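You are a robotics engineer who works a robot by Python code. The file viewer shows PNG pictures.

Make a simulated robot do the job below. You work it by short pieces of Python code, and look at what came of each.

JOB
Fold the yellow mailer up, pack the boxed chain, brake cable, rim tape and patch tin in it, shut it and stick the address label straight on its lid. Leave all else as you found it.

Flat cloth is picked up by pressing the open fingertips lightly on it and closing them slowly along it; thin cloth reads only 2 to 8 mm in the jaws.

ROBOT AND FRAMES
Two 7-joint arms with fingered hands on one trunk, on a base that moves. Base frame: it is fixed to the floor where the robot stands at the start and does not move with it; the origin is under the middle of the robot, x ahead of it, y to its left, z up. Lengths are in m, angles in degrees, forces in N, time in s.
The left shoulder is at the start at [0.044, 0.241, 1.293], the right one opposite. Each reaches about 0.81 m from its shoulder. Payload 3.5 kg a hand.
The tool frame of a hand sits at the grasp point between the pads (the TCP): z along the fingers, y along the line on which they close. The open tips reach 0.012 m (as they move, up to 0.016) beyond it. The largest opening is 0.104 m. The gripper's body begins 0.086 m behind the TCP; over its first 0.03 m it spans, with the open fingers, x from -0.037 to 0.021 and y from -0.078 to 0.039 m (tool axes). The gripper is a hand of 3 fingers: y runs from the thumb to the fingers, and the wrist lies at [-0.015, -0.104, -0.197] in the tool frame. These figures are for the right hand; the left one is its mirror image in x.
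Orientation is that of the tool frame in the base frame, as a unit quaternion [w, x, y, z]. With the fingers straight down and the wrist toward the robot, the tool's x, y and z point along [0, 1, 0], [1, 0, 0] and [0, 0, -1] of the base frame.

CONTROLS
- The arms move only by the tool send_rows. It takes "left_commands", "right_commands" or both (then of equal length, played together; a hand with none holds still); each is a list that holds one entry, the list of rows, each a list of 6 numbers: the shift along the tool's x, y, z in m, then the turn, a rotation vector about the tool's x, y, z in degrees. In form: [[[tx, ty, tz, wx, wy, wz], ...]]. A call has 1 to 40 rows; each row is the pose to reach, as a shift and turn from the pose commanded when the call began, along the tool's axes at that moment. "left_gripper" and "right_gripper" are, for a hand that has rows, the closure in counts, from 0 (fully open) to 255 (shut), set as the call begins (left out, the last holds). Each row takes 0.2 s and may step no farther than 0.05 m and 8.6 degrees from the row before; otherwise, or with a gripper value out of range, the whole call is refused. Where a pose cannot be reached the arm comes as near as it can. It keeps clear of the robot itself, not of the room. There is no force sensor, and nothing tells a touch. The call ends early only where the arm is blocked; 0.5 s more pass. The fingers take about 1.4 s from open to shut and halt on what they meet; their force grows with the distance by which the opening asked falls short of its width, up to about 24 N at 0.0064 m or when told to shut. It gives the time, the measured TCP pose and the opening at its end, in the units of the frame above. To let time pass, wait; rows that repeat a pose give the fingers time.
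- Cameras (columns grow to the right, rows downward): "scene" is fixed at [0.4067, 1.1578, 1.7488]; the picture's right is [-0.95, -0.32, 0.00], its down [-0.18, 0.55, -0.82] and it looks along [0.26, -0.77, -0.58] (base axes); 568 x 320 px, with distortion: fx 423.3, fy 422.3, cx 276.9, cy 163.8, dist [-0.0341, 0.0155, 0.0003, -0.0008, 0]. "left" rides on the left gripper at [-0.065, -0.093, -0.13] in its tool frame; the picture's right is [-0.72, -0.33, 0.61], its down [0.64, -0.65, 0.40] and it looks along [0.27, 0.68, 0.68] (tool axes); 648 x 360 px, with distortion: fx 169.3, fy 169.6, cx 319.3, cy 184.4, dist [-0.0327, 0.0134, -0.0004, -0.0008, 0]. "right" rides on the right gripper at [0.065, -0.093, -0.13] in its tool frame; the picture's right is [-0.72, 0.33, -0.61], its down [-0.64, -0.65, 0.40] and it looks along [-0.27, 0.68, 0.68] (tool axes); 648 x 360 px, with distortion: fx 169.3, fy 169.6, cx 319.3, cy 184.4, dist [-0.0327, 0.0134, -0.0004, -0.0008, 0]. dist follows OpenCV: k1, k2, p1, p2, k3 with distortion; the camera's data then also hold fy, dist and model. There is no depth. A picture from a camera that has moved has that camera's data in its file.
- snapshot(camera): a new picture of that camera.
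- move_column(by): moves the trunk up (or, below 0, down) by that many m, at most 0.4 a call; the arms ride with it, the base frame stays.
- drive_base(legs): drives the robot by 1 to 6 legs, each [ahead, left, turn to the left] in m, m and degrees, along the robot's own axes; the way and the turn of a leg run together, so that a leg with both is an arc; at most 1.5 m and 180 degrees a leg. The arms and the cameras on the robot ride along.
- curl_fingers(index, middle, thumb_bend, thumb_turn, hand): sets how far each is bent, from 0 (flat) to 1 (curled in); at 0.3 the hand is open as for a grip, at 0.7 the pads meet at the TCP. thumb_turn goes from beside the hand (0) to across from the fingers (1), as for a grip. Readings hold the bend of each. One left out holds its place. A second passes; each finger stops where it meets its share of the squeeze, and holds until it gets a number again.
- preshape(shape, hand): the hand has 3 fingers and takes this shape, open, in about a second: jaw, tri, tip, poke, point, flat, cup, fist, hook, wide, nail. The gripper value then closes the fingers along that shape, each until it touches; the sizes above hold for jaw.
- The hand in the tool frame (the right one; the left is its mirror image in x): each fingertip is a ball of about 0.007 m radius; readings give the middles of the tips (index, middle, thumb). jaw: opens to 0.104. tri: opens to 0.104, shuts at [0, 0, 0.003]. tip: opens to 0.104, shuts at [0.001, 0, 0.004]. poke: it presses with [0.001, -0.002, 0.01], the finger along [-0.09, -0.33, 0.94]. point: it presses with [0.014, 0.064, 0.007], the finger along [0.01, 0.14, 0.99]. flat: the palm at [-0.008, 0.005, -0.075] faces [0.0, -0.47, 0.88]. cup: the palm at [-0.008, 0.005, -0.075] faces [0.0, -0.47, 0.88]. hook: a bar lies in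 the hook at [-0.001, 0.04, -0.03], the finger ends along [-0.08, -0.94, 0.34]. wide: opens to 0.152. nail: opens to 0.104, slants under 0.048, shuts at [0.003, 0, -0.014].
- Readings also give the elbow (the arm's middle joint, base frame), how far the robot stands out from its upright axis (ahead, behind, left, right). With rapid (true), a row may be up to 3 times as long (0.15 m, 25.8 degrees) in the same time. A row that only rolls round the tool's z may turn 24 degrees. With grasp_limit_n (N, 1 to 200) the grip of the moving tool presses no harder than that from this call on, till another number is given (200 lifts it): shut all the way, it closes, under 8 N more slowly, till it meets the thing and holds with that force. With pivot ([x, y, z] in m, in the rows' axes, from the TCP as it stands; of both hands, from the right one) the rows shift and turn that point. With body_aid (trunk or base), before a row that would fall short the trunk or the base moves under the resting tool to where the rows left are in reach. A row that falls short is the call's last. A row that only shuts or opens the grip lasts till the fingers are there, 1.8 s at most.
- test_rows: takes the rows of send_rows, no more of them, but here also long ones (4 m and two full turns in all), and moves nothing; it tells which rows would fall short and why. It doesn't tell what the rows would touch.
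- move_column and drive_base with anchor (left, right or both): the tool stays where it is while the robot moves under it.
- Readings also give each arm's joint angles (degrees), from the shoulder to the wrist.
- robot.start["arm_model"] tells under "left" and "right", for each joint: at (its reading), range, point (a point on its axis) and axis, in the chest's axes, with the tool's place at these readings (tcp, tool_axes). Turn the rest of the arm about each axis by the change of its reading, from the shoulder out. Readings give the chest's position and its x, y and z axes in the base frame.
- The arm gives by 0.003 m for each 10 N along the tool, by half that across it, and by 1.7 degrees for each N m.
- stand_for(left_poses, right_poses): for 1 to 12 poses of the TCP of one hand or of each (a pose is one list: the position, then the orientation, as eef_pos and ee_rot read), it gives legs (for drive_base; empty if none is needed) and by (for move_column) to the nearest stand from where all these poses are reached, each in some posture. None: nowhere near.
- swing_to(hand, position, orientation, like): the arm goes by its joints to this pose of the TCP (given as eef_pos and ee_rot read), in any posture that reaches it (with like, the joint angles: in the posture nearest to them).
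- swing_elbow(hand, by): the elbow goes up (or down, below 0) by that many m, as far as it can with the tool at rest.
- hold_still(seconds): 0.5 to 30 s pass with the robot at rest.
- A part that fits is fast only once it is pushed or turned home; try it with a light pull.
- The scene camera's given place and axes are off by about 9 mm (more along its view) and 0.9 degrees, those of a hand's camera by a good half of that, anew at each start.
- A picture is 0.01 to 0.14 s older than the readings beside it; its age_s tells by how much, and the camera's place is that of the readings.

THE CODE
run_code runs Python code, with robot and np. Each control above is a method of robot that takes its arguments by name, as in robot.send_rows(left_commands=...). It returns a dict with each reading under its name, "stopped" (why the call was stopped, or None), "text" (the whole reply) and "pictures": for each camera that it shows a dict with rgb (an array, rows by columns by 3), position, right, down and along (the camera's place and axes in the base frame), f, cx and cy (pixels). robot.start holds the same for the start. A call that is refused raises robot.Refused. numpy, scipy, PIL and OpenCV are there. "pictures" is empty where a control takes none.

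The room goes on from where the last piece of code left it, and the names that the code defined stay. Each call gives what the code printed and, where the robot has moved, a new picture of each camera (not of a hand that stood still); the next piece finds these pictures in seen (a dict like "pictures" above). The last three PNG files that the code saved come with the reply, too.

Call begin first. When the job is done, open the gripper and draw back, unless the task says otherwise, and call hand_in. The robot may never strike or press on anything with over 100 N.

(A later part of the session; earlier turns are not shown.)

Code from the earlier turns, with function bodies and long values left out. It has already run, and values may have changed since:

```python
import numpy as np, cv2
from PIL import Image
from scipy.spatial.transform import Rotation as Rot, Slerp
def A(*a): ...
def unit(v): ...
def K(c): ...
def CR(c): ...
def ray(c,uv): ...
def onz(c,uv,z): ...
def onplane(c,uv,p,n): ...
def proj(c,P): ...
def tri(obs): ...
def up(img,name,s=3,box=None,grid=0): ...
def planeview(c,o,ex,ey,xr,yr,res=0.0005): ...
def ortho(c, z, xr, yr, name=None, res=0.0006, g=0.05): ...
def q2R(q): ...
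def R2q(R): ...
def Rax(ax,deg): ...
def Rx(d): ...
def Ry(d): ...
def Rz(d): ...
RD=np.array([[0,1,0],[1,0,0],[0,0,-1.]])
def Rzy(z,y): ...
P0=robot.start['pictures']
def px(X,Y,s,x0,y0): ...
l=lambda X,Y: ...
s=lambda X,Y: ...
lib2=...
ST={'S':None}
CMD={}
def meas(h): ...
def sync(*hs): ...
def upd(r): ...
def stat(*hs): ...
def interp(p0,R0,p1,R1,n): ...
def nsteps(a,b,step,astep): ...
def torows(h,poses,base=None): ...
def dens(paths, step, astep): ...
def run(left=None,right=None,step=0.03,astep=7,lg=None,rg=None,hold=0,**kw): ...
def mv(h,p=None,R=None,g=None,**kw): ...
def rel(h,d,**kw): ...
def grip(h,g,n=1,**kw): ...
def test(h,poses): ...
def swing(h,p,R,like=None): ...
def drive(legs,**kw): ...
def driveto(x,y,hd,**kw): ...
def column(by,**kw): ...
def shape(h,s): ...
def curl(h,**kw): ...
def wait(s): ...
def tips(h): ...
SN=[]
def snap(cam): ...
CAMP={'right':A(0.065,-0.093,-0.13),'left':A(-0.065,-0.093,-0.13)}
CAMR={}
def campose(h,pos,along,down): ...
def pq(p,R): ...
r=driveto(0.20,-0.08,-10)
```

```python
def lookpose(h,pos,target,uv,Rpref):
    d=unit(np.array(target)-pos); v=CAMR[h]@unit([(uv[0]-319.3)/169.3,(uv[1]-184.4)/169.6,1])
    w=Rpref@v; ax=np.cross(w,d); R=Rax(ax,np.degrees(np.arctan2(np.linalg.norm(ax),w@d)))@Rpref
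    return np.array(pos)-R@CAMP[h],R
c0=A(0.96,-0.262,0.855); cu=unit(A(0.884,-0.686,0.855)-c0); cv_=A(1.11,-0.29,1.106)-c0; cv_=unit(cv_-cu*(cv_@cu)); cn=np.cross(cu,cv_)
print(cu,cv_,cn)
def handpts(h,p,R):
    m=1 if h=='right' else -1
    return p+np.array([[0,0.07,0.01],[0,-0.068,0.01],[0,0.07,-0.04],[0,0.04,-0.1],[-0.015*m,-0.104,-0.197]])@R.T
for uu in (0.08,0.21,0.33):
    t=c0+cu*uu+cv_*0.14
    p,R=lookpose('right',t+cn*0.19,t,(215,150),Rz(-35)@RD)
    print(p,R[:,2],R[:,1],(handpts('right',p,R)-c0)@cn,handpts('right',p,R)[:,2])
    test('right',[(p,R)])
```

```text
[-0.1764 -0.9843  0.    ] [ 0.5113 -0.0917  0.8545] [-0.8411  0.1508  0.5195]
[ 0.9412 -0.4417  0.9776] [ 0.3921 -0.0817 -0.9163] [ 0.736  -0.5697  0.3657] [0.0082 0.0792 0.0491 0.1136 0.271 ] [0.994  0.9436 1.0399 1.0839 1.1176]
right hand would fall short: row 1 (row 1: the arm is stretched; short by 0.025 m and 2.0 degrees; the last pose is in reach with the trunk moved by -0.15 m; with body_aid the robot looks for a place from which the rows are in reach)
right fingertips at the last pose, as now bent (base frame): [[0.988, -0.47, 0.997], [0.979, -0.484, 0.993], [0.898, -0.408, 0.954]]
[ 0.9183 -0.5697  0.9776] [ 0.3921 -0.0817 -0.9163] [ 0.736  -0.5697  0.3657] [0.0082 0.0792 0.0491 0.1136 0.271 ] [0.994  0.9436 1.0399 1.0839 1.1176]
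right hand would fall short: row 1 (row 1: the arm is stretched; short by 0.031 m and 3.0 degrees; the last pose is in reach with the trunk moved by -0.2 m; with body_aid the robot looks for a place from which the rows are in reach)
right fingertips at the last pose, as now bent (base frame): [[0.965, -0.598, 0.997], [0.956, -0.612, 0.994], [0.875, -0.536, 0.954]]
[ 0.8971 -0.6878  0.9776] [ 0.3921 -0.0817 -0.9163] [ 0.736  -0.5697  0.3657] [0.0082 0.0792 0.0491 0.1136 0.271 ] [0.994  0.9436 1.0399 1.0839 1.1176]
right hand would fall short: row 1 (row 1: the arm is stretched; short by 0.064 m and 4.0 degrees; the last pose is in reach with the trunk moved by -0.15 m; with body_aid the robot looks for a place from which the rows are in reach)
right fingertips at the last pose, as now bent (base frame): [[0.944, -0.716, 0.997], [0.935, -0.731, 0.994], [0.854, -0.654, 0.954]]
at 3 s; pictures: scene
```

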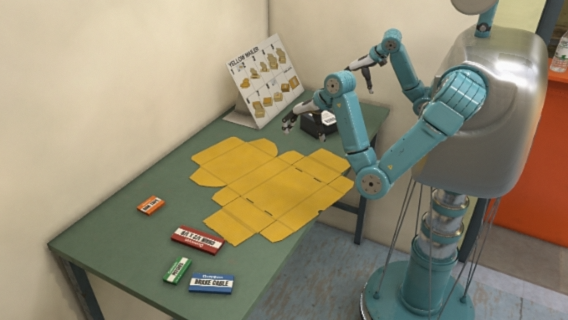

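```python
shape('right','fist'); print(ST['S']['right_fingertips'])
t=c0+cu*0.12+cv_*0.15
p,R=lookpose('right',t+cn*0.235,t,(250,130),Rz(-25)@RD)
print(p,R[:,2],R[:,1],(handpts('right',p,R)-c0)@cn,handpts('right',p,R)[:,2])
test('right',[(p,R)])
```

```text
[[0.0052, -0.0043, -0.0573], [-0.0102, -0.0073, -0.0549], [0.0203, 0.0204, -0.0192]]
[ 0.9007 -0.4651  0.9978] [ 0.2349 -0.0591 -0.9702] [ 0.868  -0.4365  0.2367] [0.0392 0.1321 0.0748 0.1376 0.3065] [1.0047 0.972  1.0532 1.1043 1.1635]
every row is in reach
right fingertips at the last pose, as now bent (base frame): [[0.884, -0.455, 1.052], [0.876, -0.467, 1.049], [0.921, -0.454, 1.022]]
at 4 s; pictures: scene, right
```

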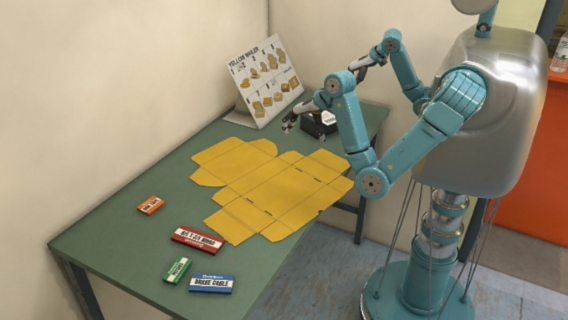

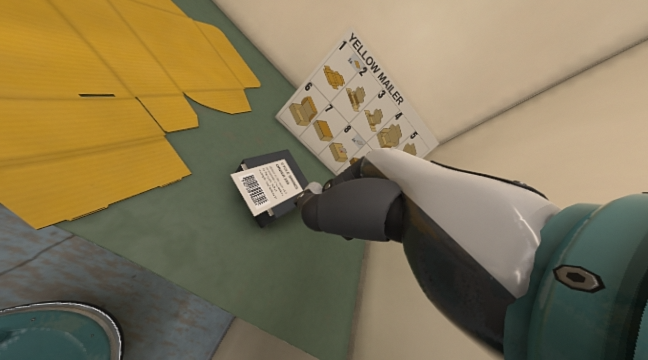

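```python
run(right=[(p+A(-0.03,0,0.03),R),(p,R)]); stat('right')
c=snap('right')
def cardview(c,name,res=0.0003,ur=(-0.02,0.45),vr=(-0.02,0.32)):
    Image.fromarray(planeview(c,c0+cv_*vr[1],cu,-cv_,ur,(0,vr[1]-vr[0]),res)).save(name)
cardview(c,'a.png')
```

```text
right p [ 0.8993 -0.4654  0.9987] err mm [-1.4 -0.3  0.9] ang 0.2 gap 0.0 fist j [70.3, 3.9, -22.0, 24.1, -0.2, -41.8, 32.5] elb [0.4803, -0.3881, 1.1993]
at 7 s; pictures: scene, right, a.png
```

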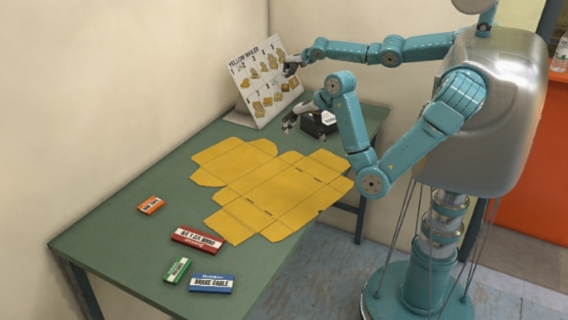

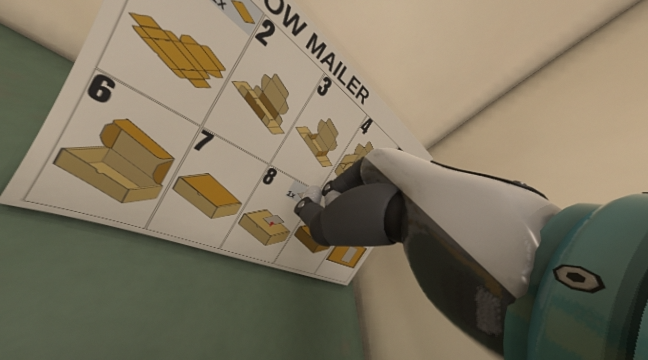

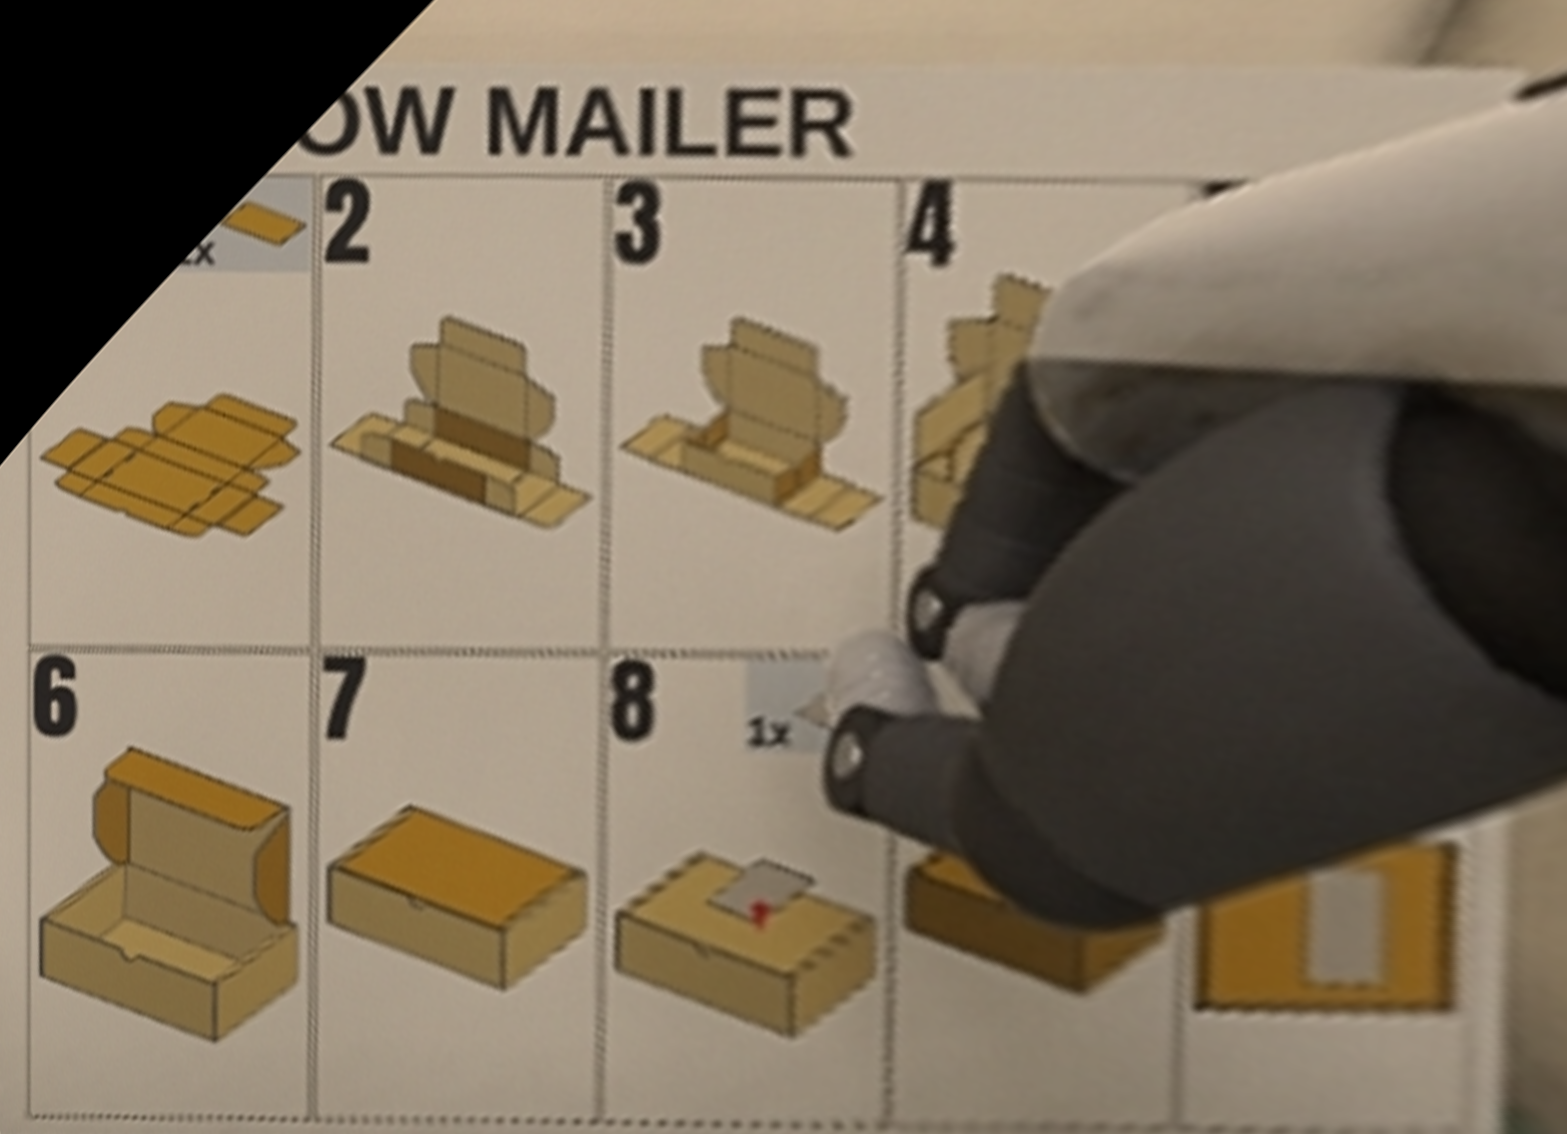

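```python
t=c0+cu*0.27+cv_*0.15
p,R=lookpose('right',c0+cu*0.24+cv_*0.16+cn*0.235,t,(215,125),Rz(-25)@RD)
print(p,R[:,2],R[:,1],(handpts('right',p,R)-c0)@cn,handpts('right',p,R)[:,2], handpts('right',p,R)@A(0.168,0.986,0))
test('right',[(p,R)])
print(onz(SN[-1],(352,290),0.855),onz(SN[-1],(368,355),0.855))
```

```text
[ 0.8574 -0.6147  1.0251] [ 0.1986 -0.2554 -0.9462] [ 0.7559 -0.5747  0.3137] [0.0754 0.1526 0.1102 0.1688 0.3237] [1.0376 0.9943 1.0849 1.1323 1.1801] [-0.495  -0.4343 -0.484  -0.4578 -0.3863]
every row is in reach
right fingertips at the last pose, as now bent (base frame): [[0.844, -0.593, 1.078], [0.834, -0.604, 1.078], [0.879, -0.604, 1.047]]
[ 0.8571 -0.6683  0.855 ] [ 0.7626 -0.6668  0.855 ]
at 7 s; pictures: scene
```

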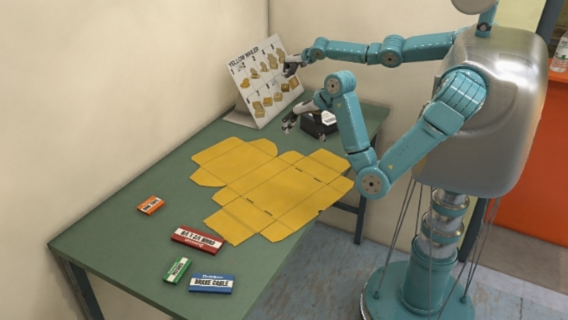

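```python
p=p+A(0,0.015,0)
mv('right',p,R); stat('right')
c=snap('right'); cardview(c,'a.png')
```

```text
right p [ 0.8571 -0.5985  1.0263] err mm [-0.3  1.2  1.2] ang 0.3 gap 0.0 fist j [65.9, 15.0, -21.7, 36.5, -8.3, -50.3, 37.5] elb [0.4587, -0.4408, 1.1798]
at 9 s; pictures: scene, right, a.png
```

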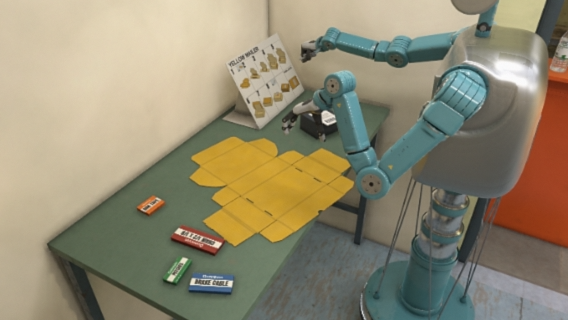

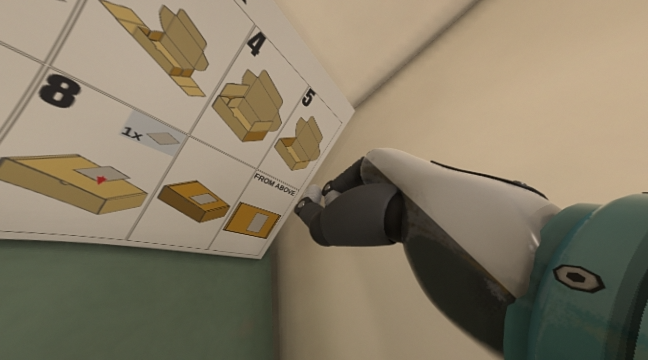

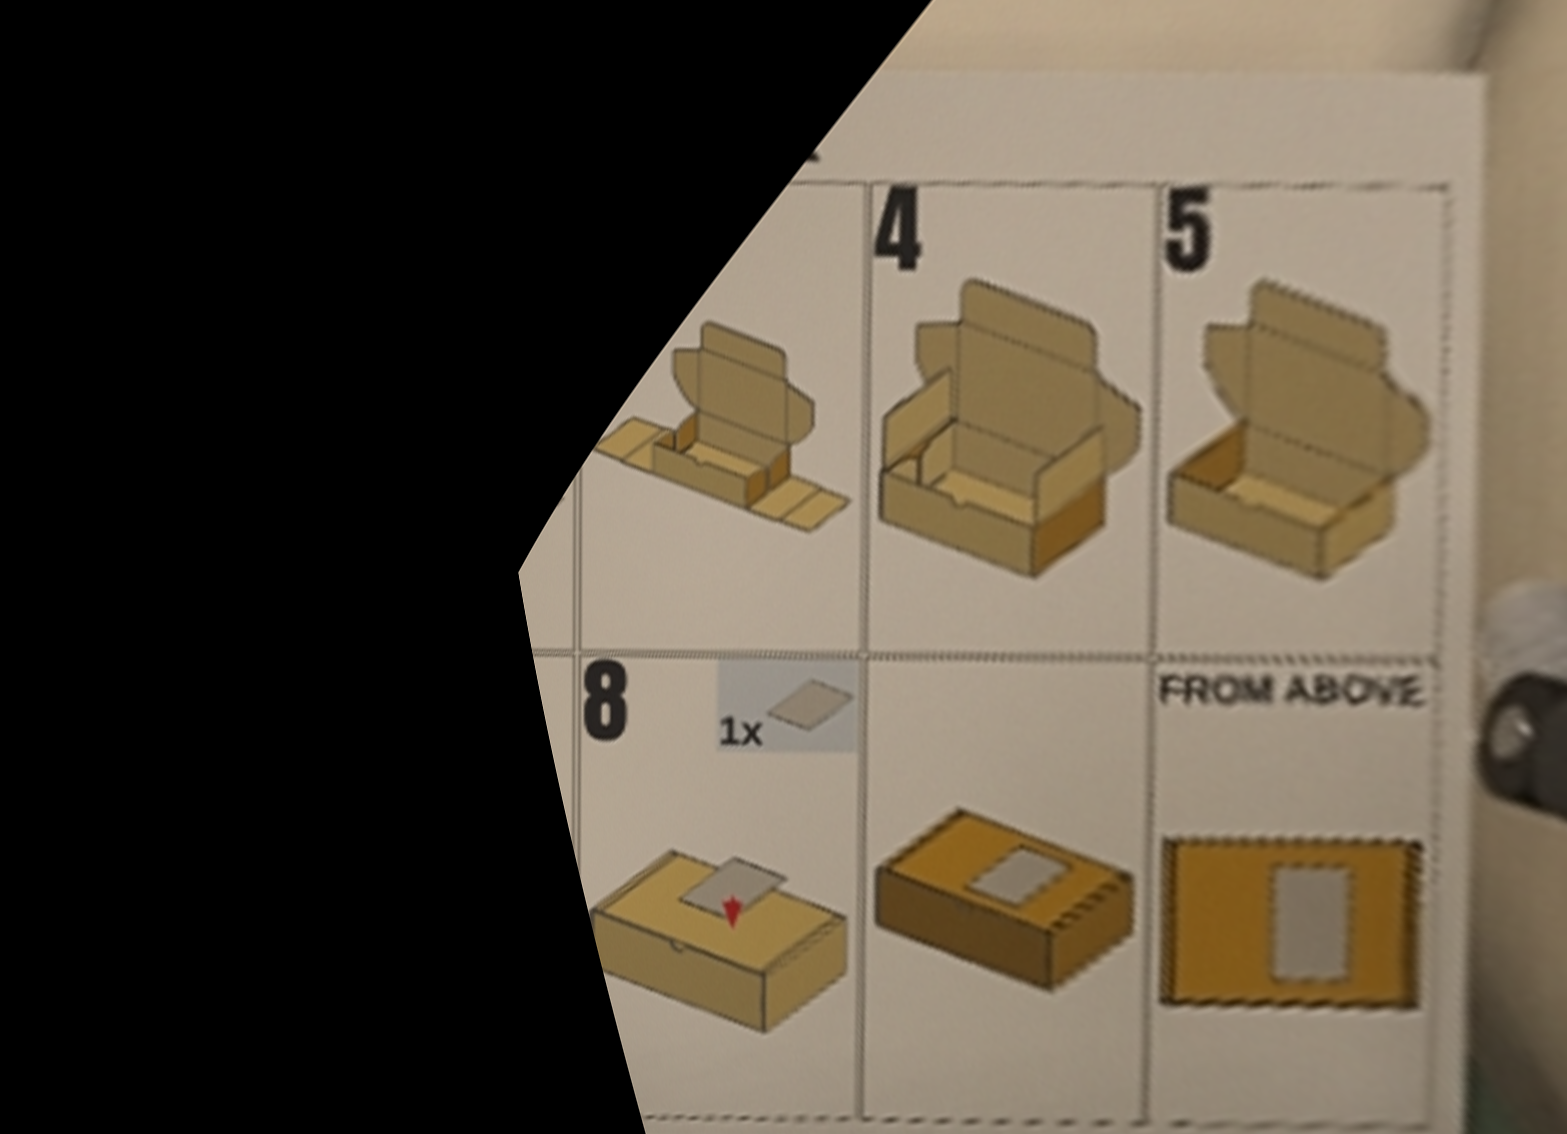

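```python
run(right=[(A(0.70,-0.45,1.10),Rz(-10)@RD),(A(0.62,-0.33,1.10),Rz(-10)@RD)],left=[(A(0.68,0.08,1.10),Rz(-10)@RD),(A(0.69,0.10,1.10),Rz(-10)@RD)])
shape('right','jaw')
r=driveto(0.25,0.32,-26); stat()
for c in ('left','right','scene'): snap(c)
```

```text
base [0.2588, 0.3226, -26.3]
left p [0.7768 0.3583 1.0998] err mm [0. 0. 0.] ang 0.0 gap 0.1039 jaw j [36.7, 37.6, -14.7, 128.3, 36.9, -108.3, 34.3] elb [0.6213, 0.6074, 1.1037]
right p [ 0.5888 -0.0375  1.1006] err mm [0. 0. 0.] ang 0.0 gap 0.0965 jaw j [45.9, 25.8, -30.6, 126.2, 27.3, -114.3, 43.4] elb [0.3166, -0.1105, 1.1044]
at 16 s; pictures: scene, right, left
```

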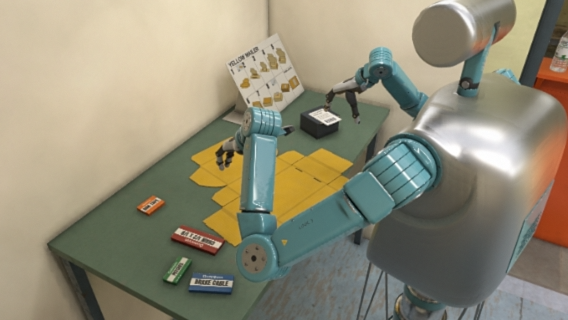

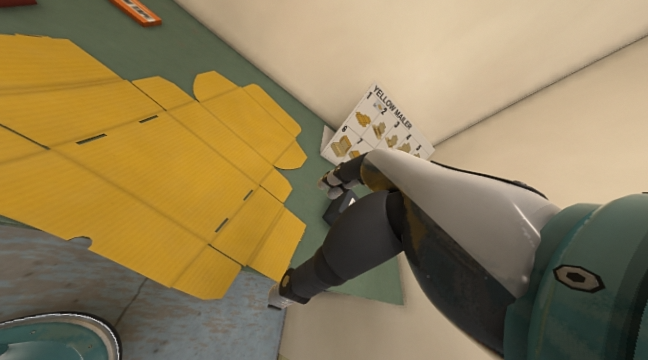

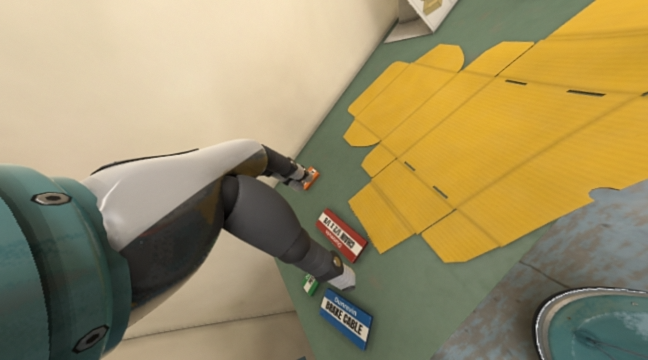

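```python
FR={'o':A(0.728,0.094,0.855),'a':-26.0}
def W(x,y,z): return FR['o']+Rz(FR['a'])@A(x,y,z)
def WR(R): return Rz(FR['a'])@R
def iW(p): return (np.array(p)-FR['o'])@Rz(FR['a'])
cal=[len(SN)-3,len(SN)-2]
plist=[((0.0,0.22,0.15),Rz(0)@RD),((0.10,0.22,0.12),Rz(-25)@RD),((0.05,0.14,0.13),Rz(-55)@RD),((0.18,0.2,0.14),Rz(25)@Ry(10)@RD),((0.0,0.17,0.18),Rx(-25)@Ry(-15)@RD),((0.08,0.25,0.2),Rz(10)@Rx(20)@RD),((-0.03,0.25,0.11),Rz(-30)@Ry(-25)@RD)]
MY=np.diag([1,-1,1.]);MX=np.diag([-1,1,1.])
def mir(p,R): return MY@np.array(p,float),MY@R@MX
for p,R in plist:
    pr,Rr=mir(p,R)
    run(left=[(W(*p),WR(R))],right=[(W(*pr),WR(Rr))],hold=2)
    stat()
    if not ST['ok']: break
    cal+= [snap('left')['id'],snap('right')['id']]
def mosaic(ids,name,n=2,s=1):
    ims=[(SN[i]['rgb'] if not isinstance(i,np.ndarray) else i) for i in ids]
    while len(ims)%n: ims.append(np.zeros_like(ims[0]))
    im=np.vstack([np.hstack(ims[i:i+n]) for i in range(0,len(ims),n)])
    Image.fromarray(cv2.resize(im,None,fx=s,fy=s,interpolation=cv2.INTER_CUBIC)).save(name)
mosaic(cal[2:10],'a.png');mosaic(cal[10:],'b.png')
```

```text
left p [0.8241 0.293  1.0052] err mm [-0.3  1.3  0.2] ang 0.2 gap 0.1039 jaw j [37.0, 31.3, -28.9, 108.5, 24.8, -89.0, 34.2] elb [0.6137, 0.5718, 1.0838]
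right p [ 0.6326 -0.103   1.0047] err mm [ 1.   0.7 -0.3] ang 0.3 gap 0.0965 jaw j [39.6, 31.9, -33.3, 108.0, 25.3, -88.3, 37.2] elb [0.279, -0.1259, 1.0939]
left p [0.9141 0.2468 0.9735] err mm [-0.2 -1.1 -1.5] ang 0.3 gap 0.1039 jaw j [51.8, 25.2, -32.1, 70.5, 45.0, -67.4, -6.2] elb [0.6534, 0.5182, 1.1255]
right p [ 0.7203 -0.1458  0.9753] err mm [-1.1  1.8  0.3] ang 0.2 gap 0.0965 jaw j [53.5, 25.0, -36.1, 70.1, 45.8, -66.3, -3.8] elb [0.3416, -0.1172, 1.1273]
left p [0.8348 0.1986 0.9846] err mm [ 0.5  0.7 -0.4] ang 0.3 gap 0.1039 jaw j [52.2, 23.1, -35.5, 75.6, 59.8, -74.0, -28.2] elb [0.6537, 0.5069, 1.1203]
right p [ 0.7121 -0.0521  0.984 ] err mm [ 0.5  1.6 -1. ] ang 0.4 gap 0.0965 jaw j [53.9, 22.6, -39.1, 74.9, 60.8, -72.2, -26.8] elb [0.3548, -0.1062, 1.1305]
left p [0.9655 0.1962 0.9937] err mm [-12.    1.3  -1.3] ang 6.8 gap 0.1039 jaw j [79.3, 0.0, -36.8, 14.9, 21.7, -63.0, 31.3] elb [0.6594, 0.3668, 1.2385]
right p [ 0.7927 -0.152   0.9937] err mm [-9.4 12.7 -1.3] ang 8.4 gap 0.0965 jaw j [81.2, -3.0, -38.1, 10.0, 23.5, -60.1, 29.7] elb [0.4685, -0.0167, 1.2508]
left p [0.7961 0.2675 1.0322] err mm [-6.4 20.7 -2.8] ang 6.6 gap 0.1039 jaw j [20.7, 38.9, -18.5, 118.2, 36.9, -59.2, 41.3] elb [0.5693, 0.6352, 1.0696]
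right p [ 0.6292 -0.068   1.0305] err mm [-24.3  -9.2  -4.5] ang 8.3 gap 0.0966 jaw j [22.2, 40.8, -22.1, 117.9, 38.0, -56.4, 42.0] elb [0.1933, -0.1258, 1.0785]
left p [0.9085 0.2922 1.0535] err mm [-1.   8.6 -1.5] ang 6.5 gap 0.1039 jaw j [58.1, 26.9, -43.5, 88.7, 15.9, -94.0, 28.7] elb [0.6667, 0.5177, 1.1485]
right p [ 0.6792 -0.1684  1.0518] err mm [-11.1  -2.6  -3.2] ang 8.0 gap 0.0966 jaw j [59.0, 26.8, -46.2, 89.3, 17.2, -93.0, 29.8] elb [0.3537, -0.127, 1.1521]
left p [0.816  0.3507 0.9614] err mm [ 5.4 18.9 -3.6] ang 6.6 gap 0.1039 jaw j [24.3, 66.9, -44.1, 105.0, 81.2, -13.7, -20.6] elb [0.5821, 0.7263, 1.1729]
right p [ 0.5779 -0.1362  0.959 ] err mm [-13.5 -18.7  -6. ] ang 8.1 gap 0.0966 jaw j [27.2, 65.8, -46.7, 103.8, 86.8, -14.6, -27.0] elb [0.1367, -0.1856, 1.1685]
at 34 s; pictures: scene, right, left, a.png, b.png
```

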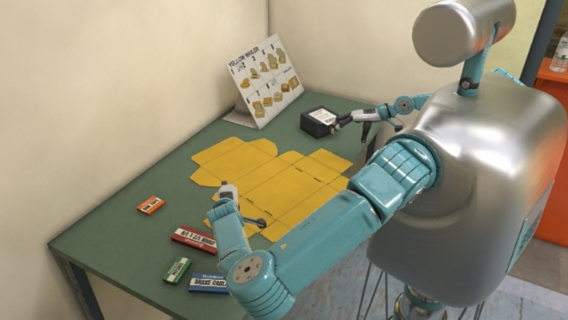

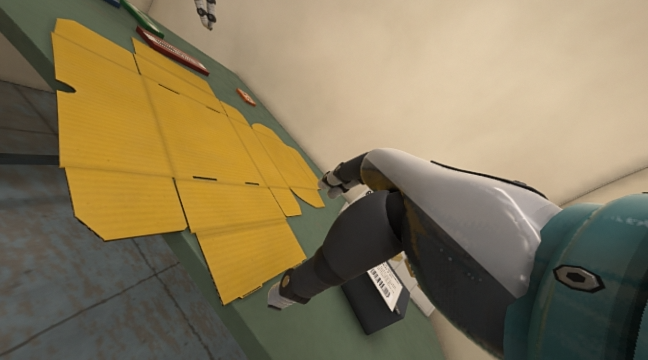

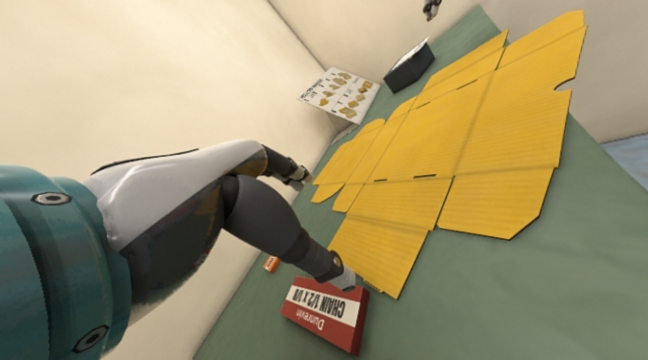

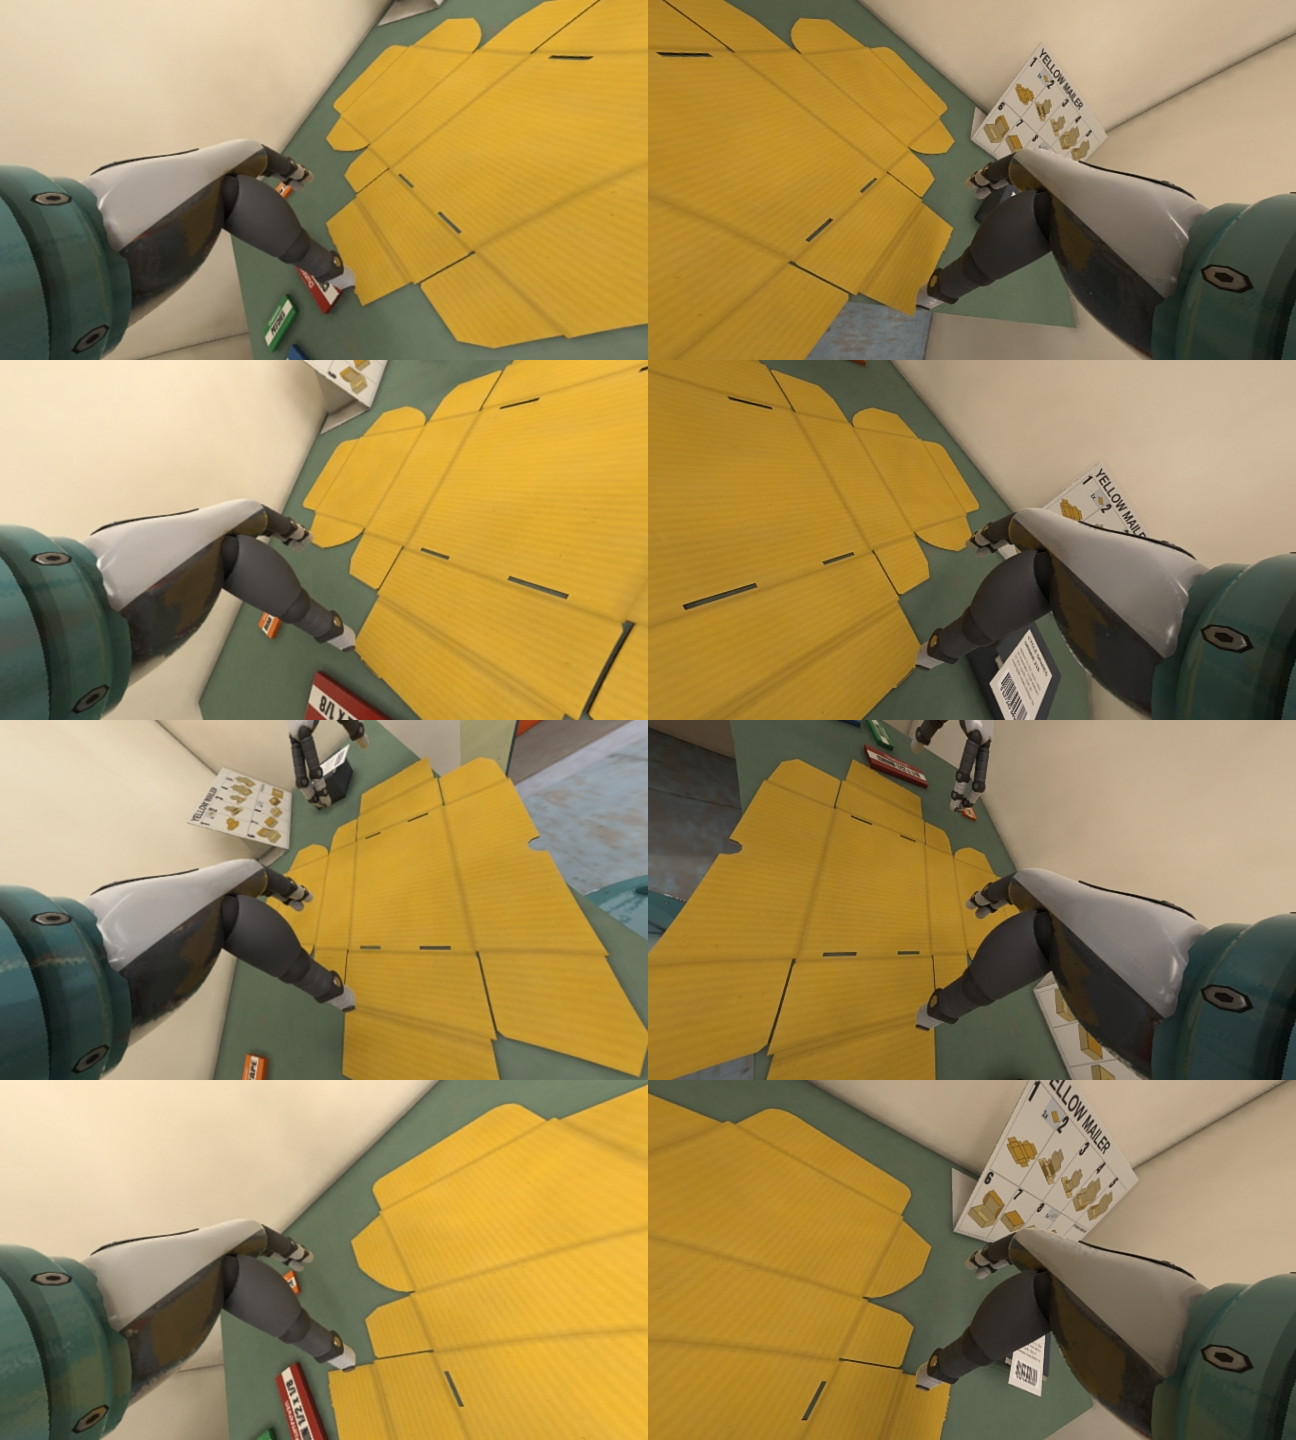

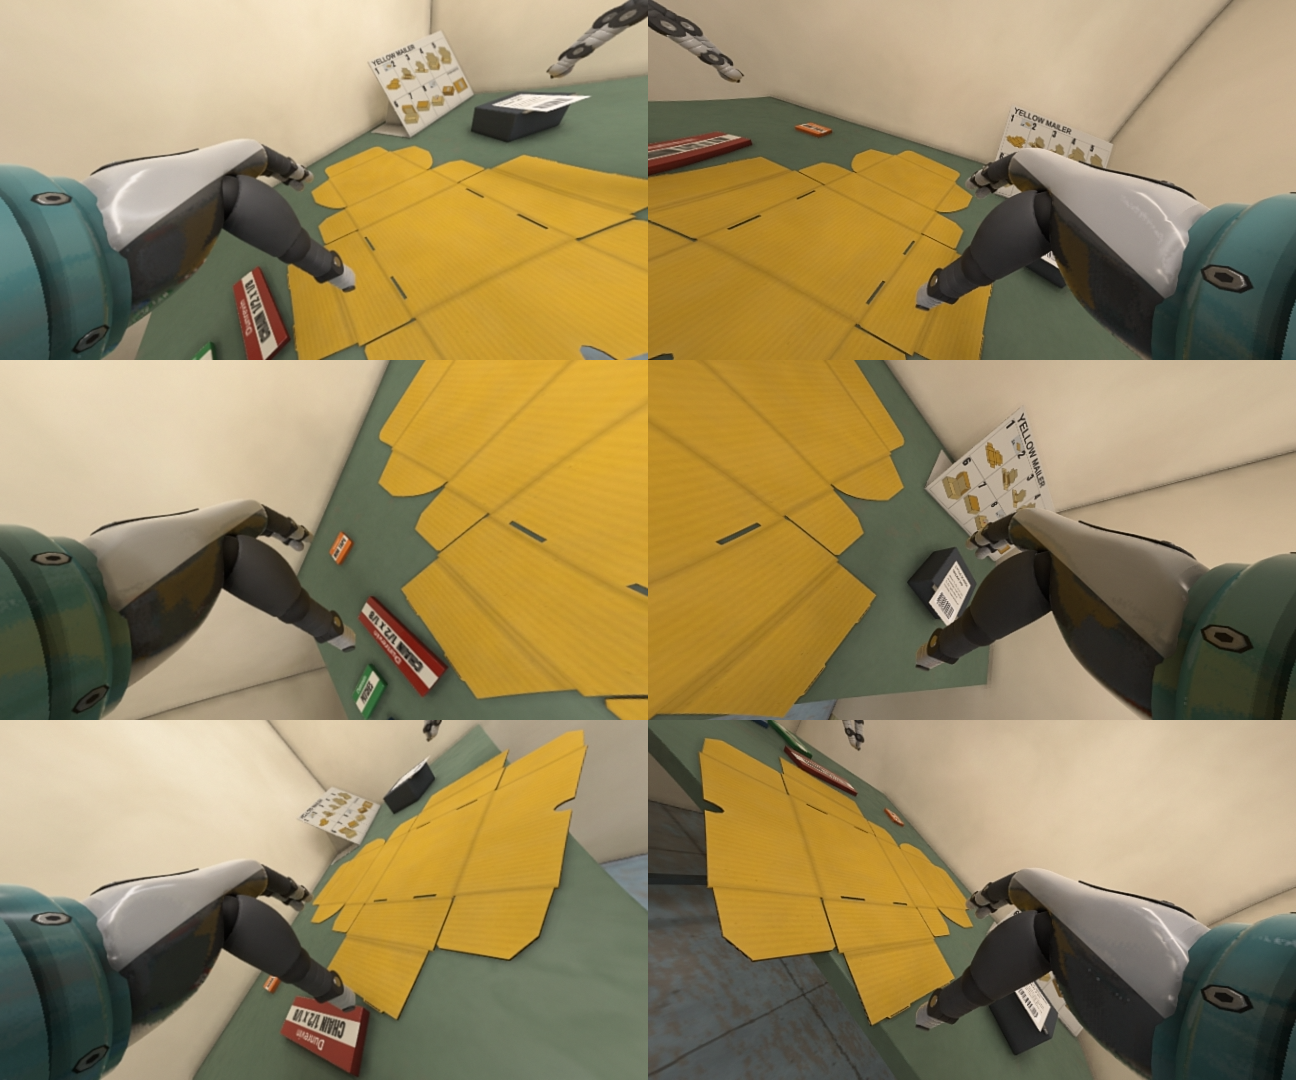

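```python
lib3 = r'''
def W(x,y,z): return FR['o']+Rz(FR['a'])@A(x,y,z)
def WR(R): return Rz(FR['a'])@R
def iW(p): return (np.array(p)-FR['o'])@Rz(FR['a'])
MY=np.diag([1,-1,1.]);MX=np.diag([-1,1,1.])
def mir(p,R): return MY@np.array(p,float),MY@R@MX
def mosaic(ids,name,n=2,s=1):
    ims=[(i if isinstance(i,np.ndarray) else (i['rgb'] if isinstance(i,dict) else SN[i]['rgb'])) for i in ids]
    hh=max(i.shape[0] for i in ims);ww=max(i.shape[1] for i in ims)
    ims=[np.pad(i,((0,hh-i.shape[0]),(0,ww-i.shape[1]),(0,0))) for i in ims]
    while len(ims)%n: ims.append(np.zeros_like(ims[0]))
    im=np.vstack([np.hstack(ims[i:i+n]) for i in range(0,len(ims),n)])
    Image.fromarray(cv2.resize(im,None,fx=s,fy=s,interpolation=cv2.INTER_CUBIC)).save(name)
def extra(r):
    keys=set(r.keys())
    return [l for l in r['text'].split('\n') if l.split(':')[0] not in keys]
def run(left=None,right=None,step=0.03,astep=7,lg=None,rg=None,hold=0,**kw):
    paths={h:v for h,v in (('left',left),('right',right)) if v is not None}
    D=dens(paths,step,astep)
    for h in D: D[h]+=[D[h][-1]]*hold
    n=len(next(iter(D.values())));r=None
    for i in range(0,n,40):
        a=dict(kw)
        for h in D:
            a[h+'_commands']=[torows(h,D[h][i:i+40])]
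            g=lg if h=='left' else rg
            if g is not None and i==0: a[h+'_gripper']=int(g)
        r=upd(robot.send_rows(**a))
        ex=extra(r); nk=[k for k in r if k not in robot.start]
        if ex: print('TEXT:',ex)
        if nk: print('KEYS:',{k:r[k] for k in nk})
        for h in D: CMD[h]=D[h][min(i+39,n-1)]
        bad=[h for h in D if np.linalg.norm(meas(h)[0]-CMD[h][0])>0.006 or np.degrees(Rot.from_matrix(meas(h)[1].T@CMD[h][1]).magnitude())>2.5]
        if r.get('stopped') or bad:
            print('OFF',bad); stat(*D.keys()); sync(*D.keys()); ST['ok']=False; return r
    ST['ok']=True
    return r
def wortho(c,z=0,xr=(-0.2,0.45),yr=(-0.33,0.33),name=None,res=0.0005,g=0.05):
    im=planeview(c,W(xr[1],yr[1],z),WR(A(0,-1,0)),WR(A(-1,0,0)),(0,yr[1]-yr[0]),(0,xr[1]-xr[0]),res)
    if g:
        ov=im.copy()
        for x in np.arange(np.ceil(xr[0]/g)*g,xr[1],g):
            r=int(round((xr[1]-x)/res));cv2.line(ov,(0,r),(im.shape[1],r),(0,0,255),1)
            for o in (im,ov): cv2.putText(o,'%.2f'%x,(2,r-2),0,.45,(255,0,0),1)
        for y in np.arange(np.ceil(yr[0]/g)*g,yr[1],g):
            q=int(round((yr[1]-y)/res));cv2.line(ov,(q,0),(q,im.shape[0]),(0,0,255),1)
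            for o in (im,ov): cv2.putText(o,'%.2f'%y,(q+2,12),0,.45,(255,0,0),1)
        im=cv2.addWeighted(im,.8,ov,.2,0)
    if name: Image.fromarray(im).save(name)
    return im
'''
open('lib3.py','w').write(lib3); exec(lib3); sync()
print(cal)
wortho(SN[0+2],name='a.png'); wortho(SN[cal[0]],name='b.png'); 
```

```text
[8, 9, 11, 12, 13, 14, 15, 16, 17, 18, 19, 20, 21, 22, 23, 24]
at 34 s; pictures: a.png, b.png
```

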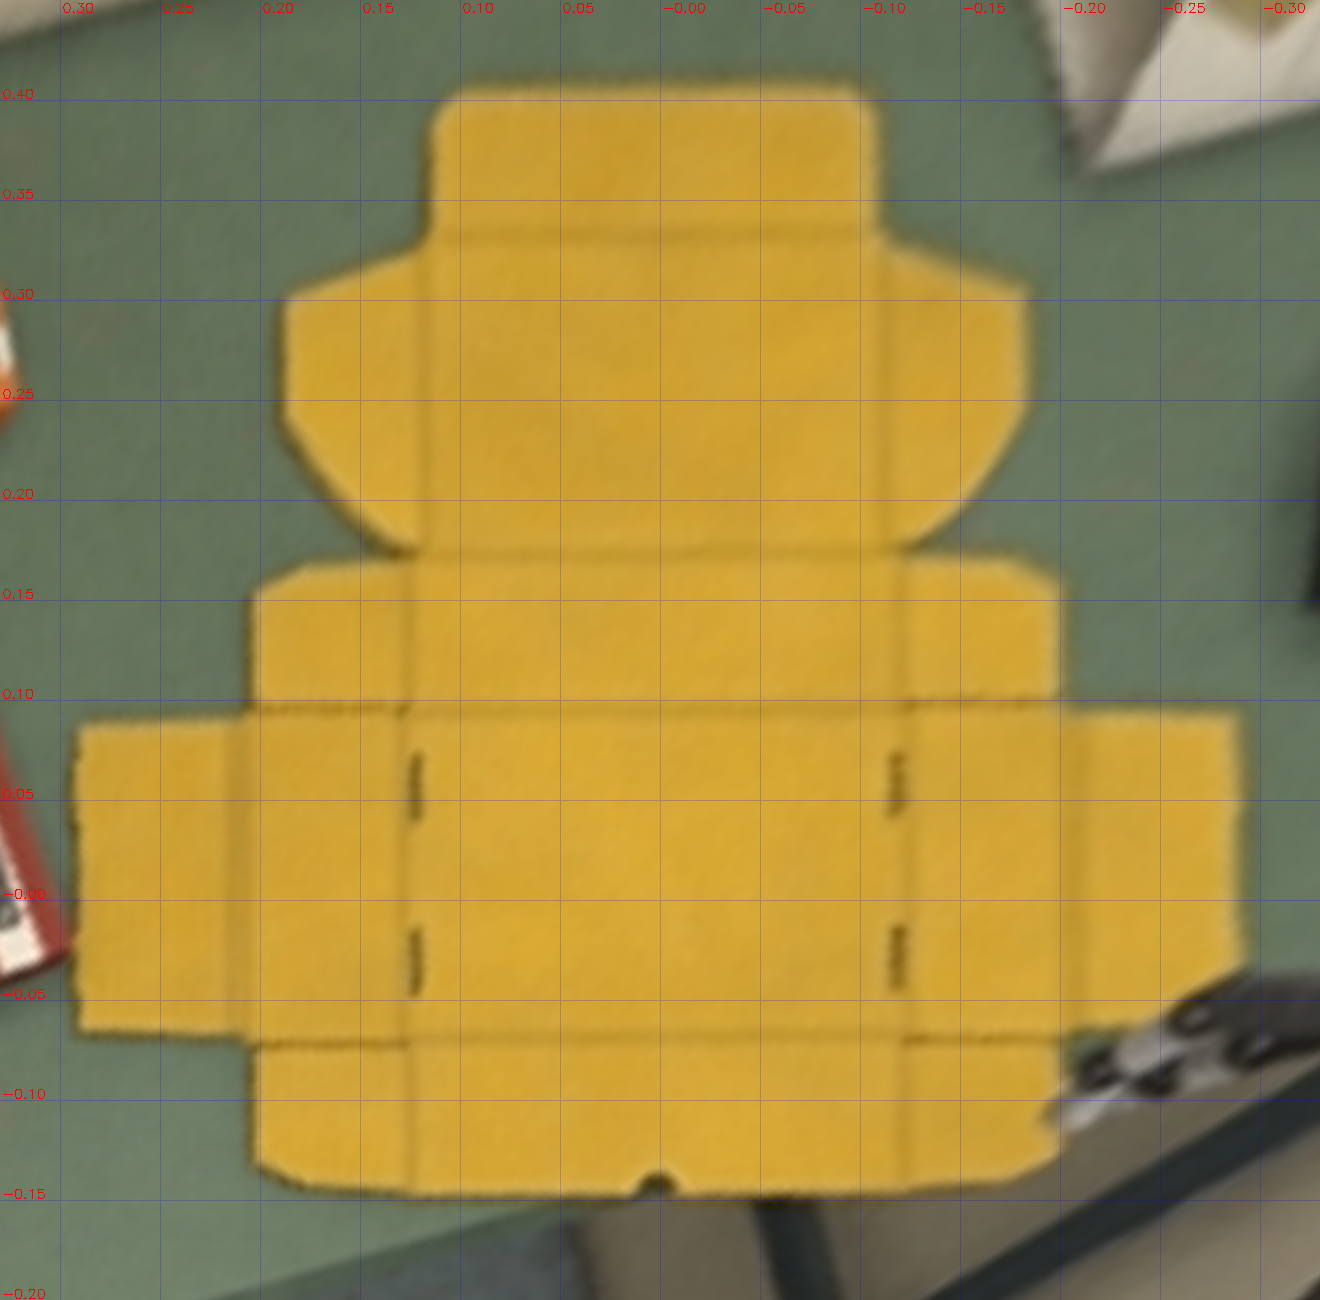

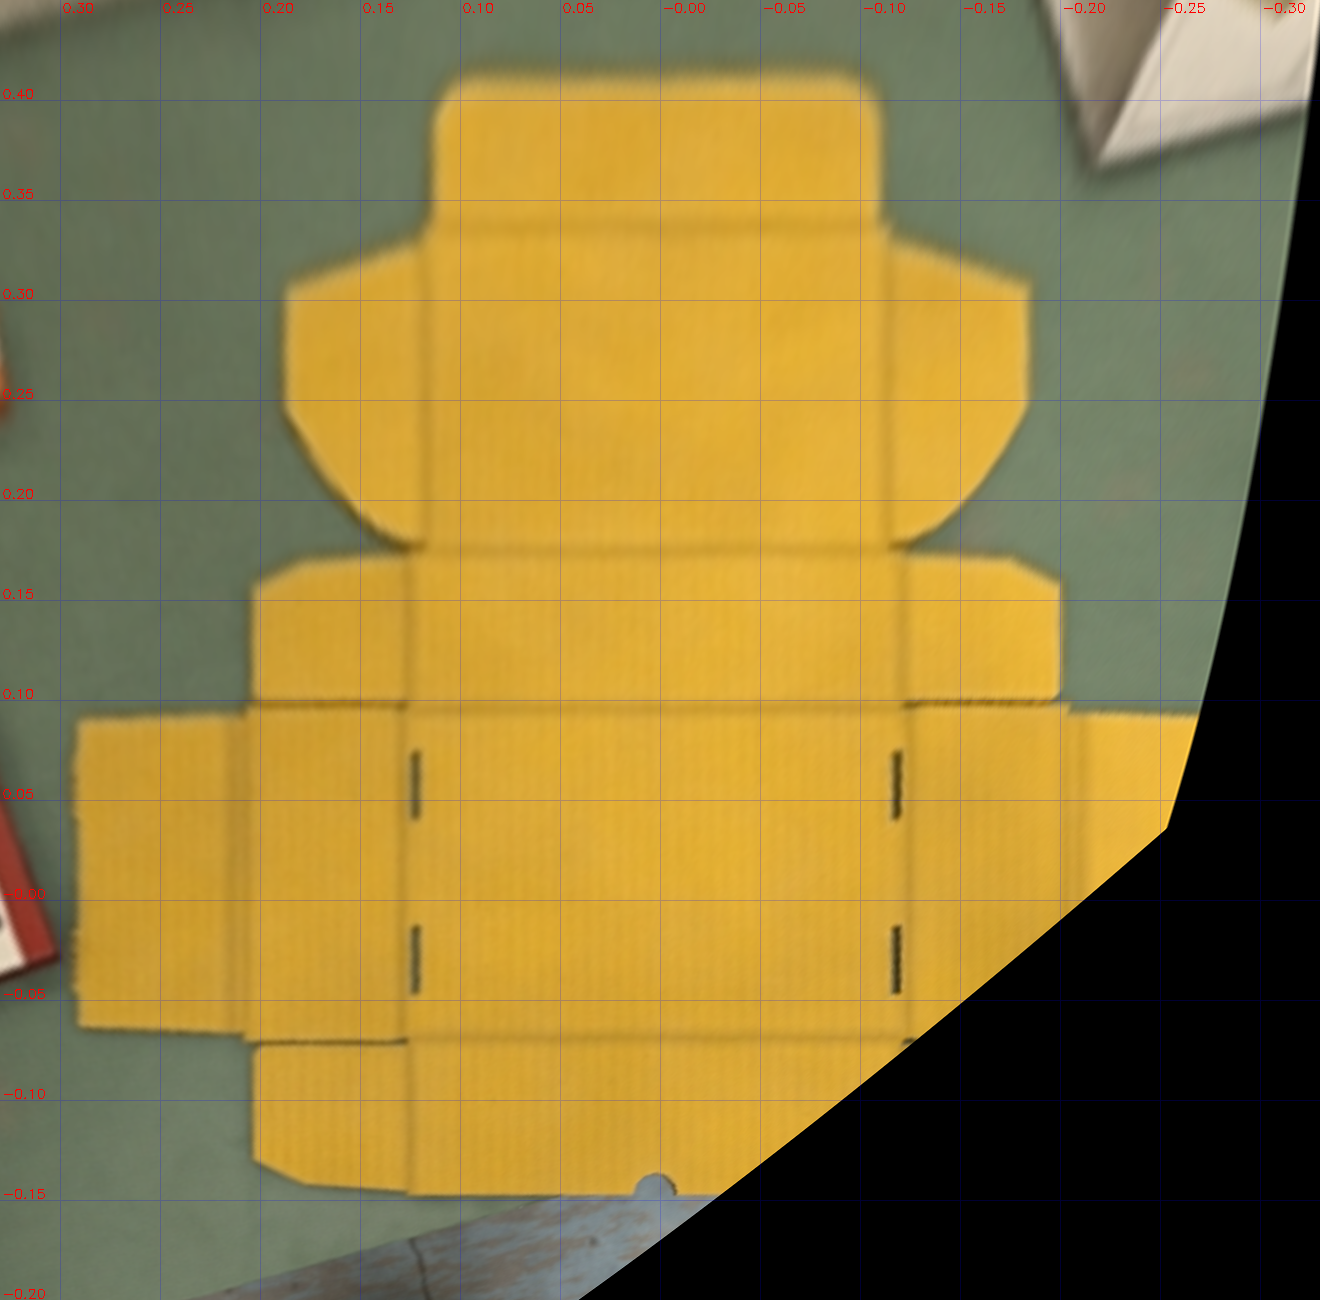

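```python
from scipy.optimize import least_squares
CAL={'left':np.zeros(6),'right':np.zeros(6),'scene':np.zeros(6)}
def fix(c,cam=None,par=None,dp=None):
    cam=cam or c['cam']; par=CAL[cam] if par is None else par
    if 'raw' in c: c=c['raw']
    R=CR(c);R2=R@Rot.from_rotvec(par[3:]).as_matrix();d=dict(c);d['raw']=c;d['cam']=cam
    d['position']=np.array(c['position'])+R@par[:3]+(0 if dp is None else dp);d['right'],d['down'],d['along']=R2.T
    return d
feats=np.array([(0.0575,0.122),(-0.03,0.122),(0.0575,-0.118),(-0.03,-0.118),(-0.064,0.291),(0.09,0.291),(0.093,-0.288),(0.158,0.198),(0.16,-0.195),(0.304,0.187),(0.305,-0.183),(0.333,0.115),(0.333,-0.11),(0.40,0.108),(0.402,-0.103),(0.175,0.135),(0.176,-0.13),(-0.134,0.198),(0.095,0.205),(0.097,-0.203),(-0.07,0.205),(-0.07,0.128),(-0.07,-0.124),(0.097,0.128),(0.098,-0.124)])
def chan(im):
    im=im.astype(np.float32); return im[...,0]-0.6*im[...,2]
def patch(c,f,rad,res=0.0005,z=0):
    return planeview(c,W(f[0],f[1],z),WR(A(0,-1,0)),WR(A(-1,0,0)),(-rad,rad+res/2),(-rad,rad+res/2),res)
views=[0,1,2,3,4]+cal
def match(refs,srch,thr,z=0):
    obs=[]
    for i in views:
        c=fix(SN[i])
        for j,f in enumerate(feats):
            uv=proj(c,W(*f,z)); Hh,Ww=c['rgb'].shape[:2]
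            if not(12<uv[0]<Ww-12 and 12<uv[1]<Hh-12): continue
            S_=cv2.GaussianBlur(chan(patch(c,f,0.024+srch,z=z)),(0,0),2)
            m=cv2.matchTemplate(S_,refs[j],cv2.TM_CCOEFF_NORMED);_,mx,_,(a,b)=cv2.minMaxLoc(m)
            if mx<thr or a in(0,m.shape[1]-1) or b in (0,m.shape[0]-1): continue
            da=.5*(m[b,a-1]-m[b,a+1])/(m[b,a-1]-2*m[b,a]+m[b,a+1]);db=.5*(m[b-1,a]-m[b+1,a])/(m[b-1,a]-2*m[b,a]+m[b+1,a])
            n=(m.shape[0]-1)/2
            obs.append((i,j,proj(c,W(f[0]-(b+db-n)*0.0005,f[1]-(a+da-n)*0.0005,z)),mx))
    return obs
refs=[cv2.GaussianBlur(chan(patch(SN[2],f,0.024)),(0,0),1) for f in feats]
obs=match(refs,0.03,0.85);print(len(obs))
cams=['left','right','scene']
def solve(obs):
    nf=len(feats);nv=len(views)
    byv={i:[o for o in obs if o[0]==i] for i in views}
    def res(x,detail=False):
        pars={k:x[6*n:6*n+6] for n,k in enumerate(cams)};z=x[18];F=x[19:19+2*nf].reshape(nf,2);DV=x[19+2*nf:].reshape(nv,6)
        Pw=np.array([W(*f,z) for f in F]);out=[];det={}
        for n,i in enumerate(views):
            if not byv[i]: continue
            c=fix(SN[i],par=pars[SN[i]['cam']]+DV[n]);e=proj(c,Pw[[o[1] for o in byv[i]]])-np.array([o[2] for o in byv[i]]);out.append(e.ravel()/0.4);det[i]=e
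        if detail: return det
        for k in cams: out.append(pars[k]/(np.r_[[0.004]*3,[0.008]*3]*(1.8 if k=='scene' else 1)))
        out.append((DV/np.r_[[0.0007]*3,[0.0015]*3]).ravel());out.append((F-feats).ravel()/0.03)
        return np.concatenate(out)
    x0=np.r_[np.concatenate([CAL[k] for k in cams]),0,feats.ravel(),np.zeros(6*nv)]
    s=least_squares(res,x0,loss='soft_l1',x_scale=0.001,max_nfev=40)
    for n,k in enumerate(cams): CAL[k]=s.x[6*n:6*n+6];print(k,(CAL[k][:3]*1000).round(1),np.degrees(CAL[k][3:]).round(2))
    print('z',s.x[18]);d=res(s.x,True);print({i:(len(e),float(np.median(np.linalg.norm(e,axis=1)).round(2))) for i,e in d.items()})
    print('DV rms',s.x[19+2*nf:].reshape(nv,6).std(0))
    return s.x[18],s.x[19:19+2*nf].reshape(nf,2)
z,F=solve(obs)
```

```text
344
left [3.3 0.8 2.4] [-0.3   0.23  0.38]
right [ 4.5 -5.9  8. ] [ 0.29  0.3  -0.03]
scene [-0.  -3.4  3.4] [-0.29  0.13  0.37]
z -0.0025099136842117106
{0: (24, 0.18), 1: (16, 0.16), 2: (25, 0.12), 3: (19, 0.13), 4: (10, 0.15), 8: (23, 0.1), 9: (20, 0.13), 11: (20, 0.15), 12: (14, 0.11), 13: (17, 0.22), 14: (14, 0.25), 15: (15, 0.19), 16: (16, 0.2), 17: (10, 0.16), 18: (9, 0.22), 19: (21, 0.16), 20: (17, 0.16), 21: (10, 0.12), 22: (7, 0.09), 23: (25, 0.19), 24: (12, 0.29)}
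DV rms [0.0005 0.0004 0.0003 0.0011 0.0006 0.0004]
at 34 s; pictures: none, as the robot has not moved
```

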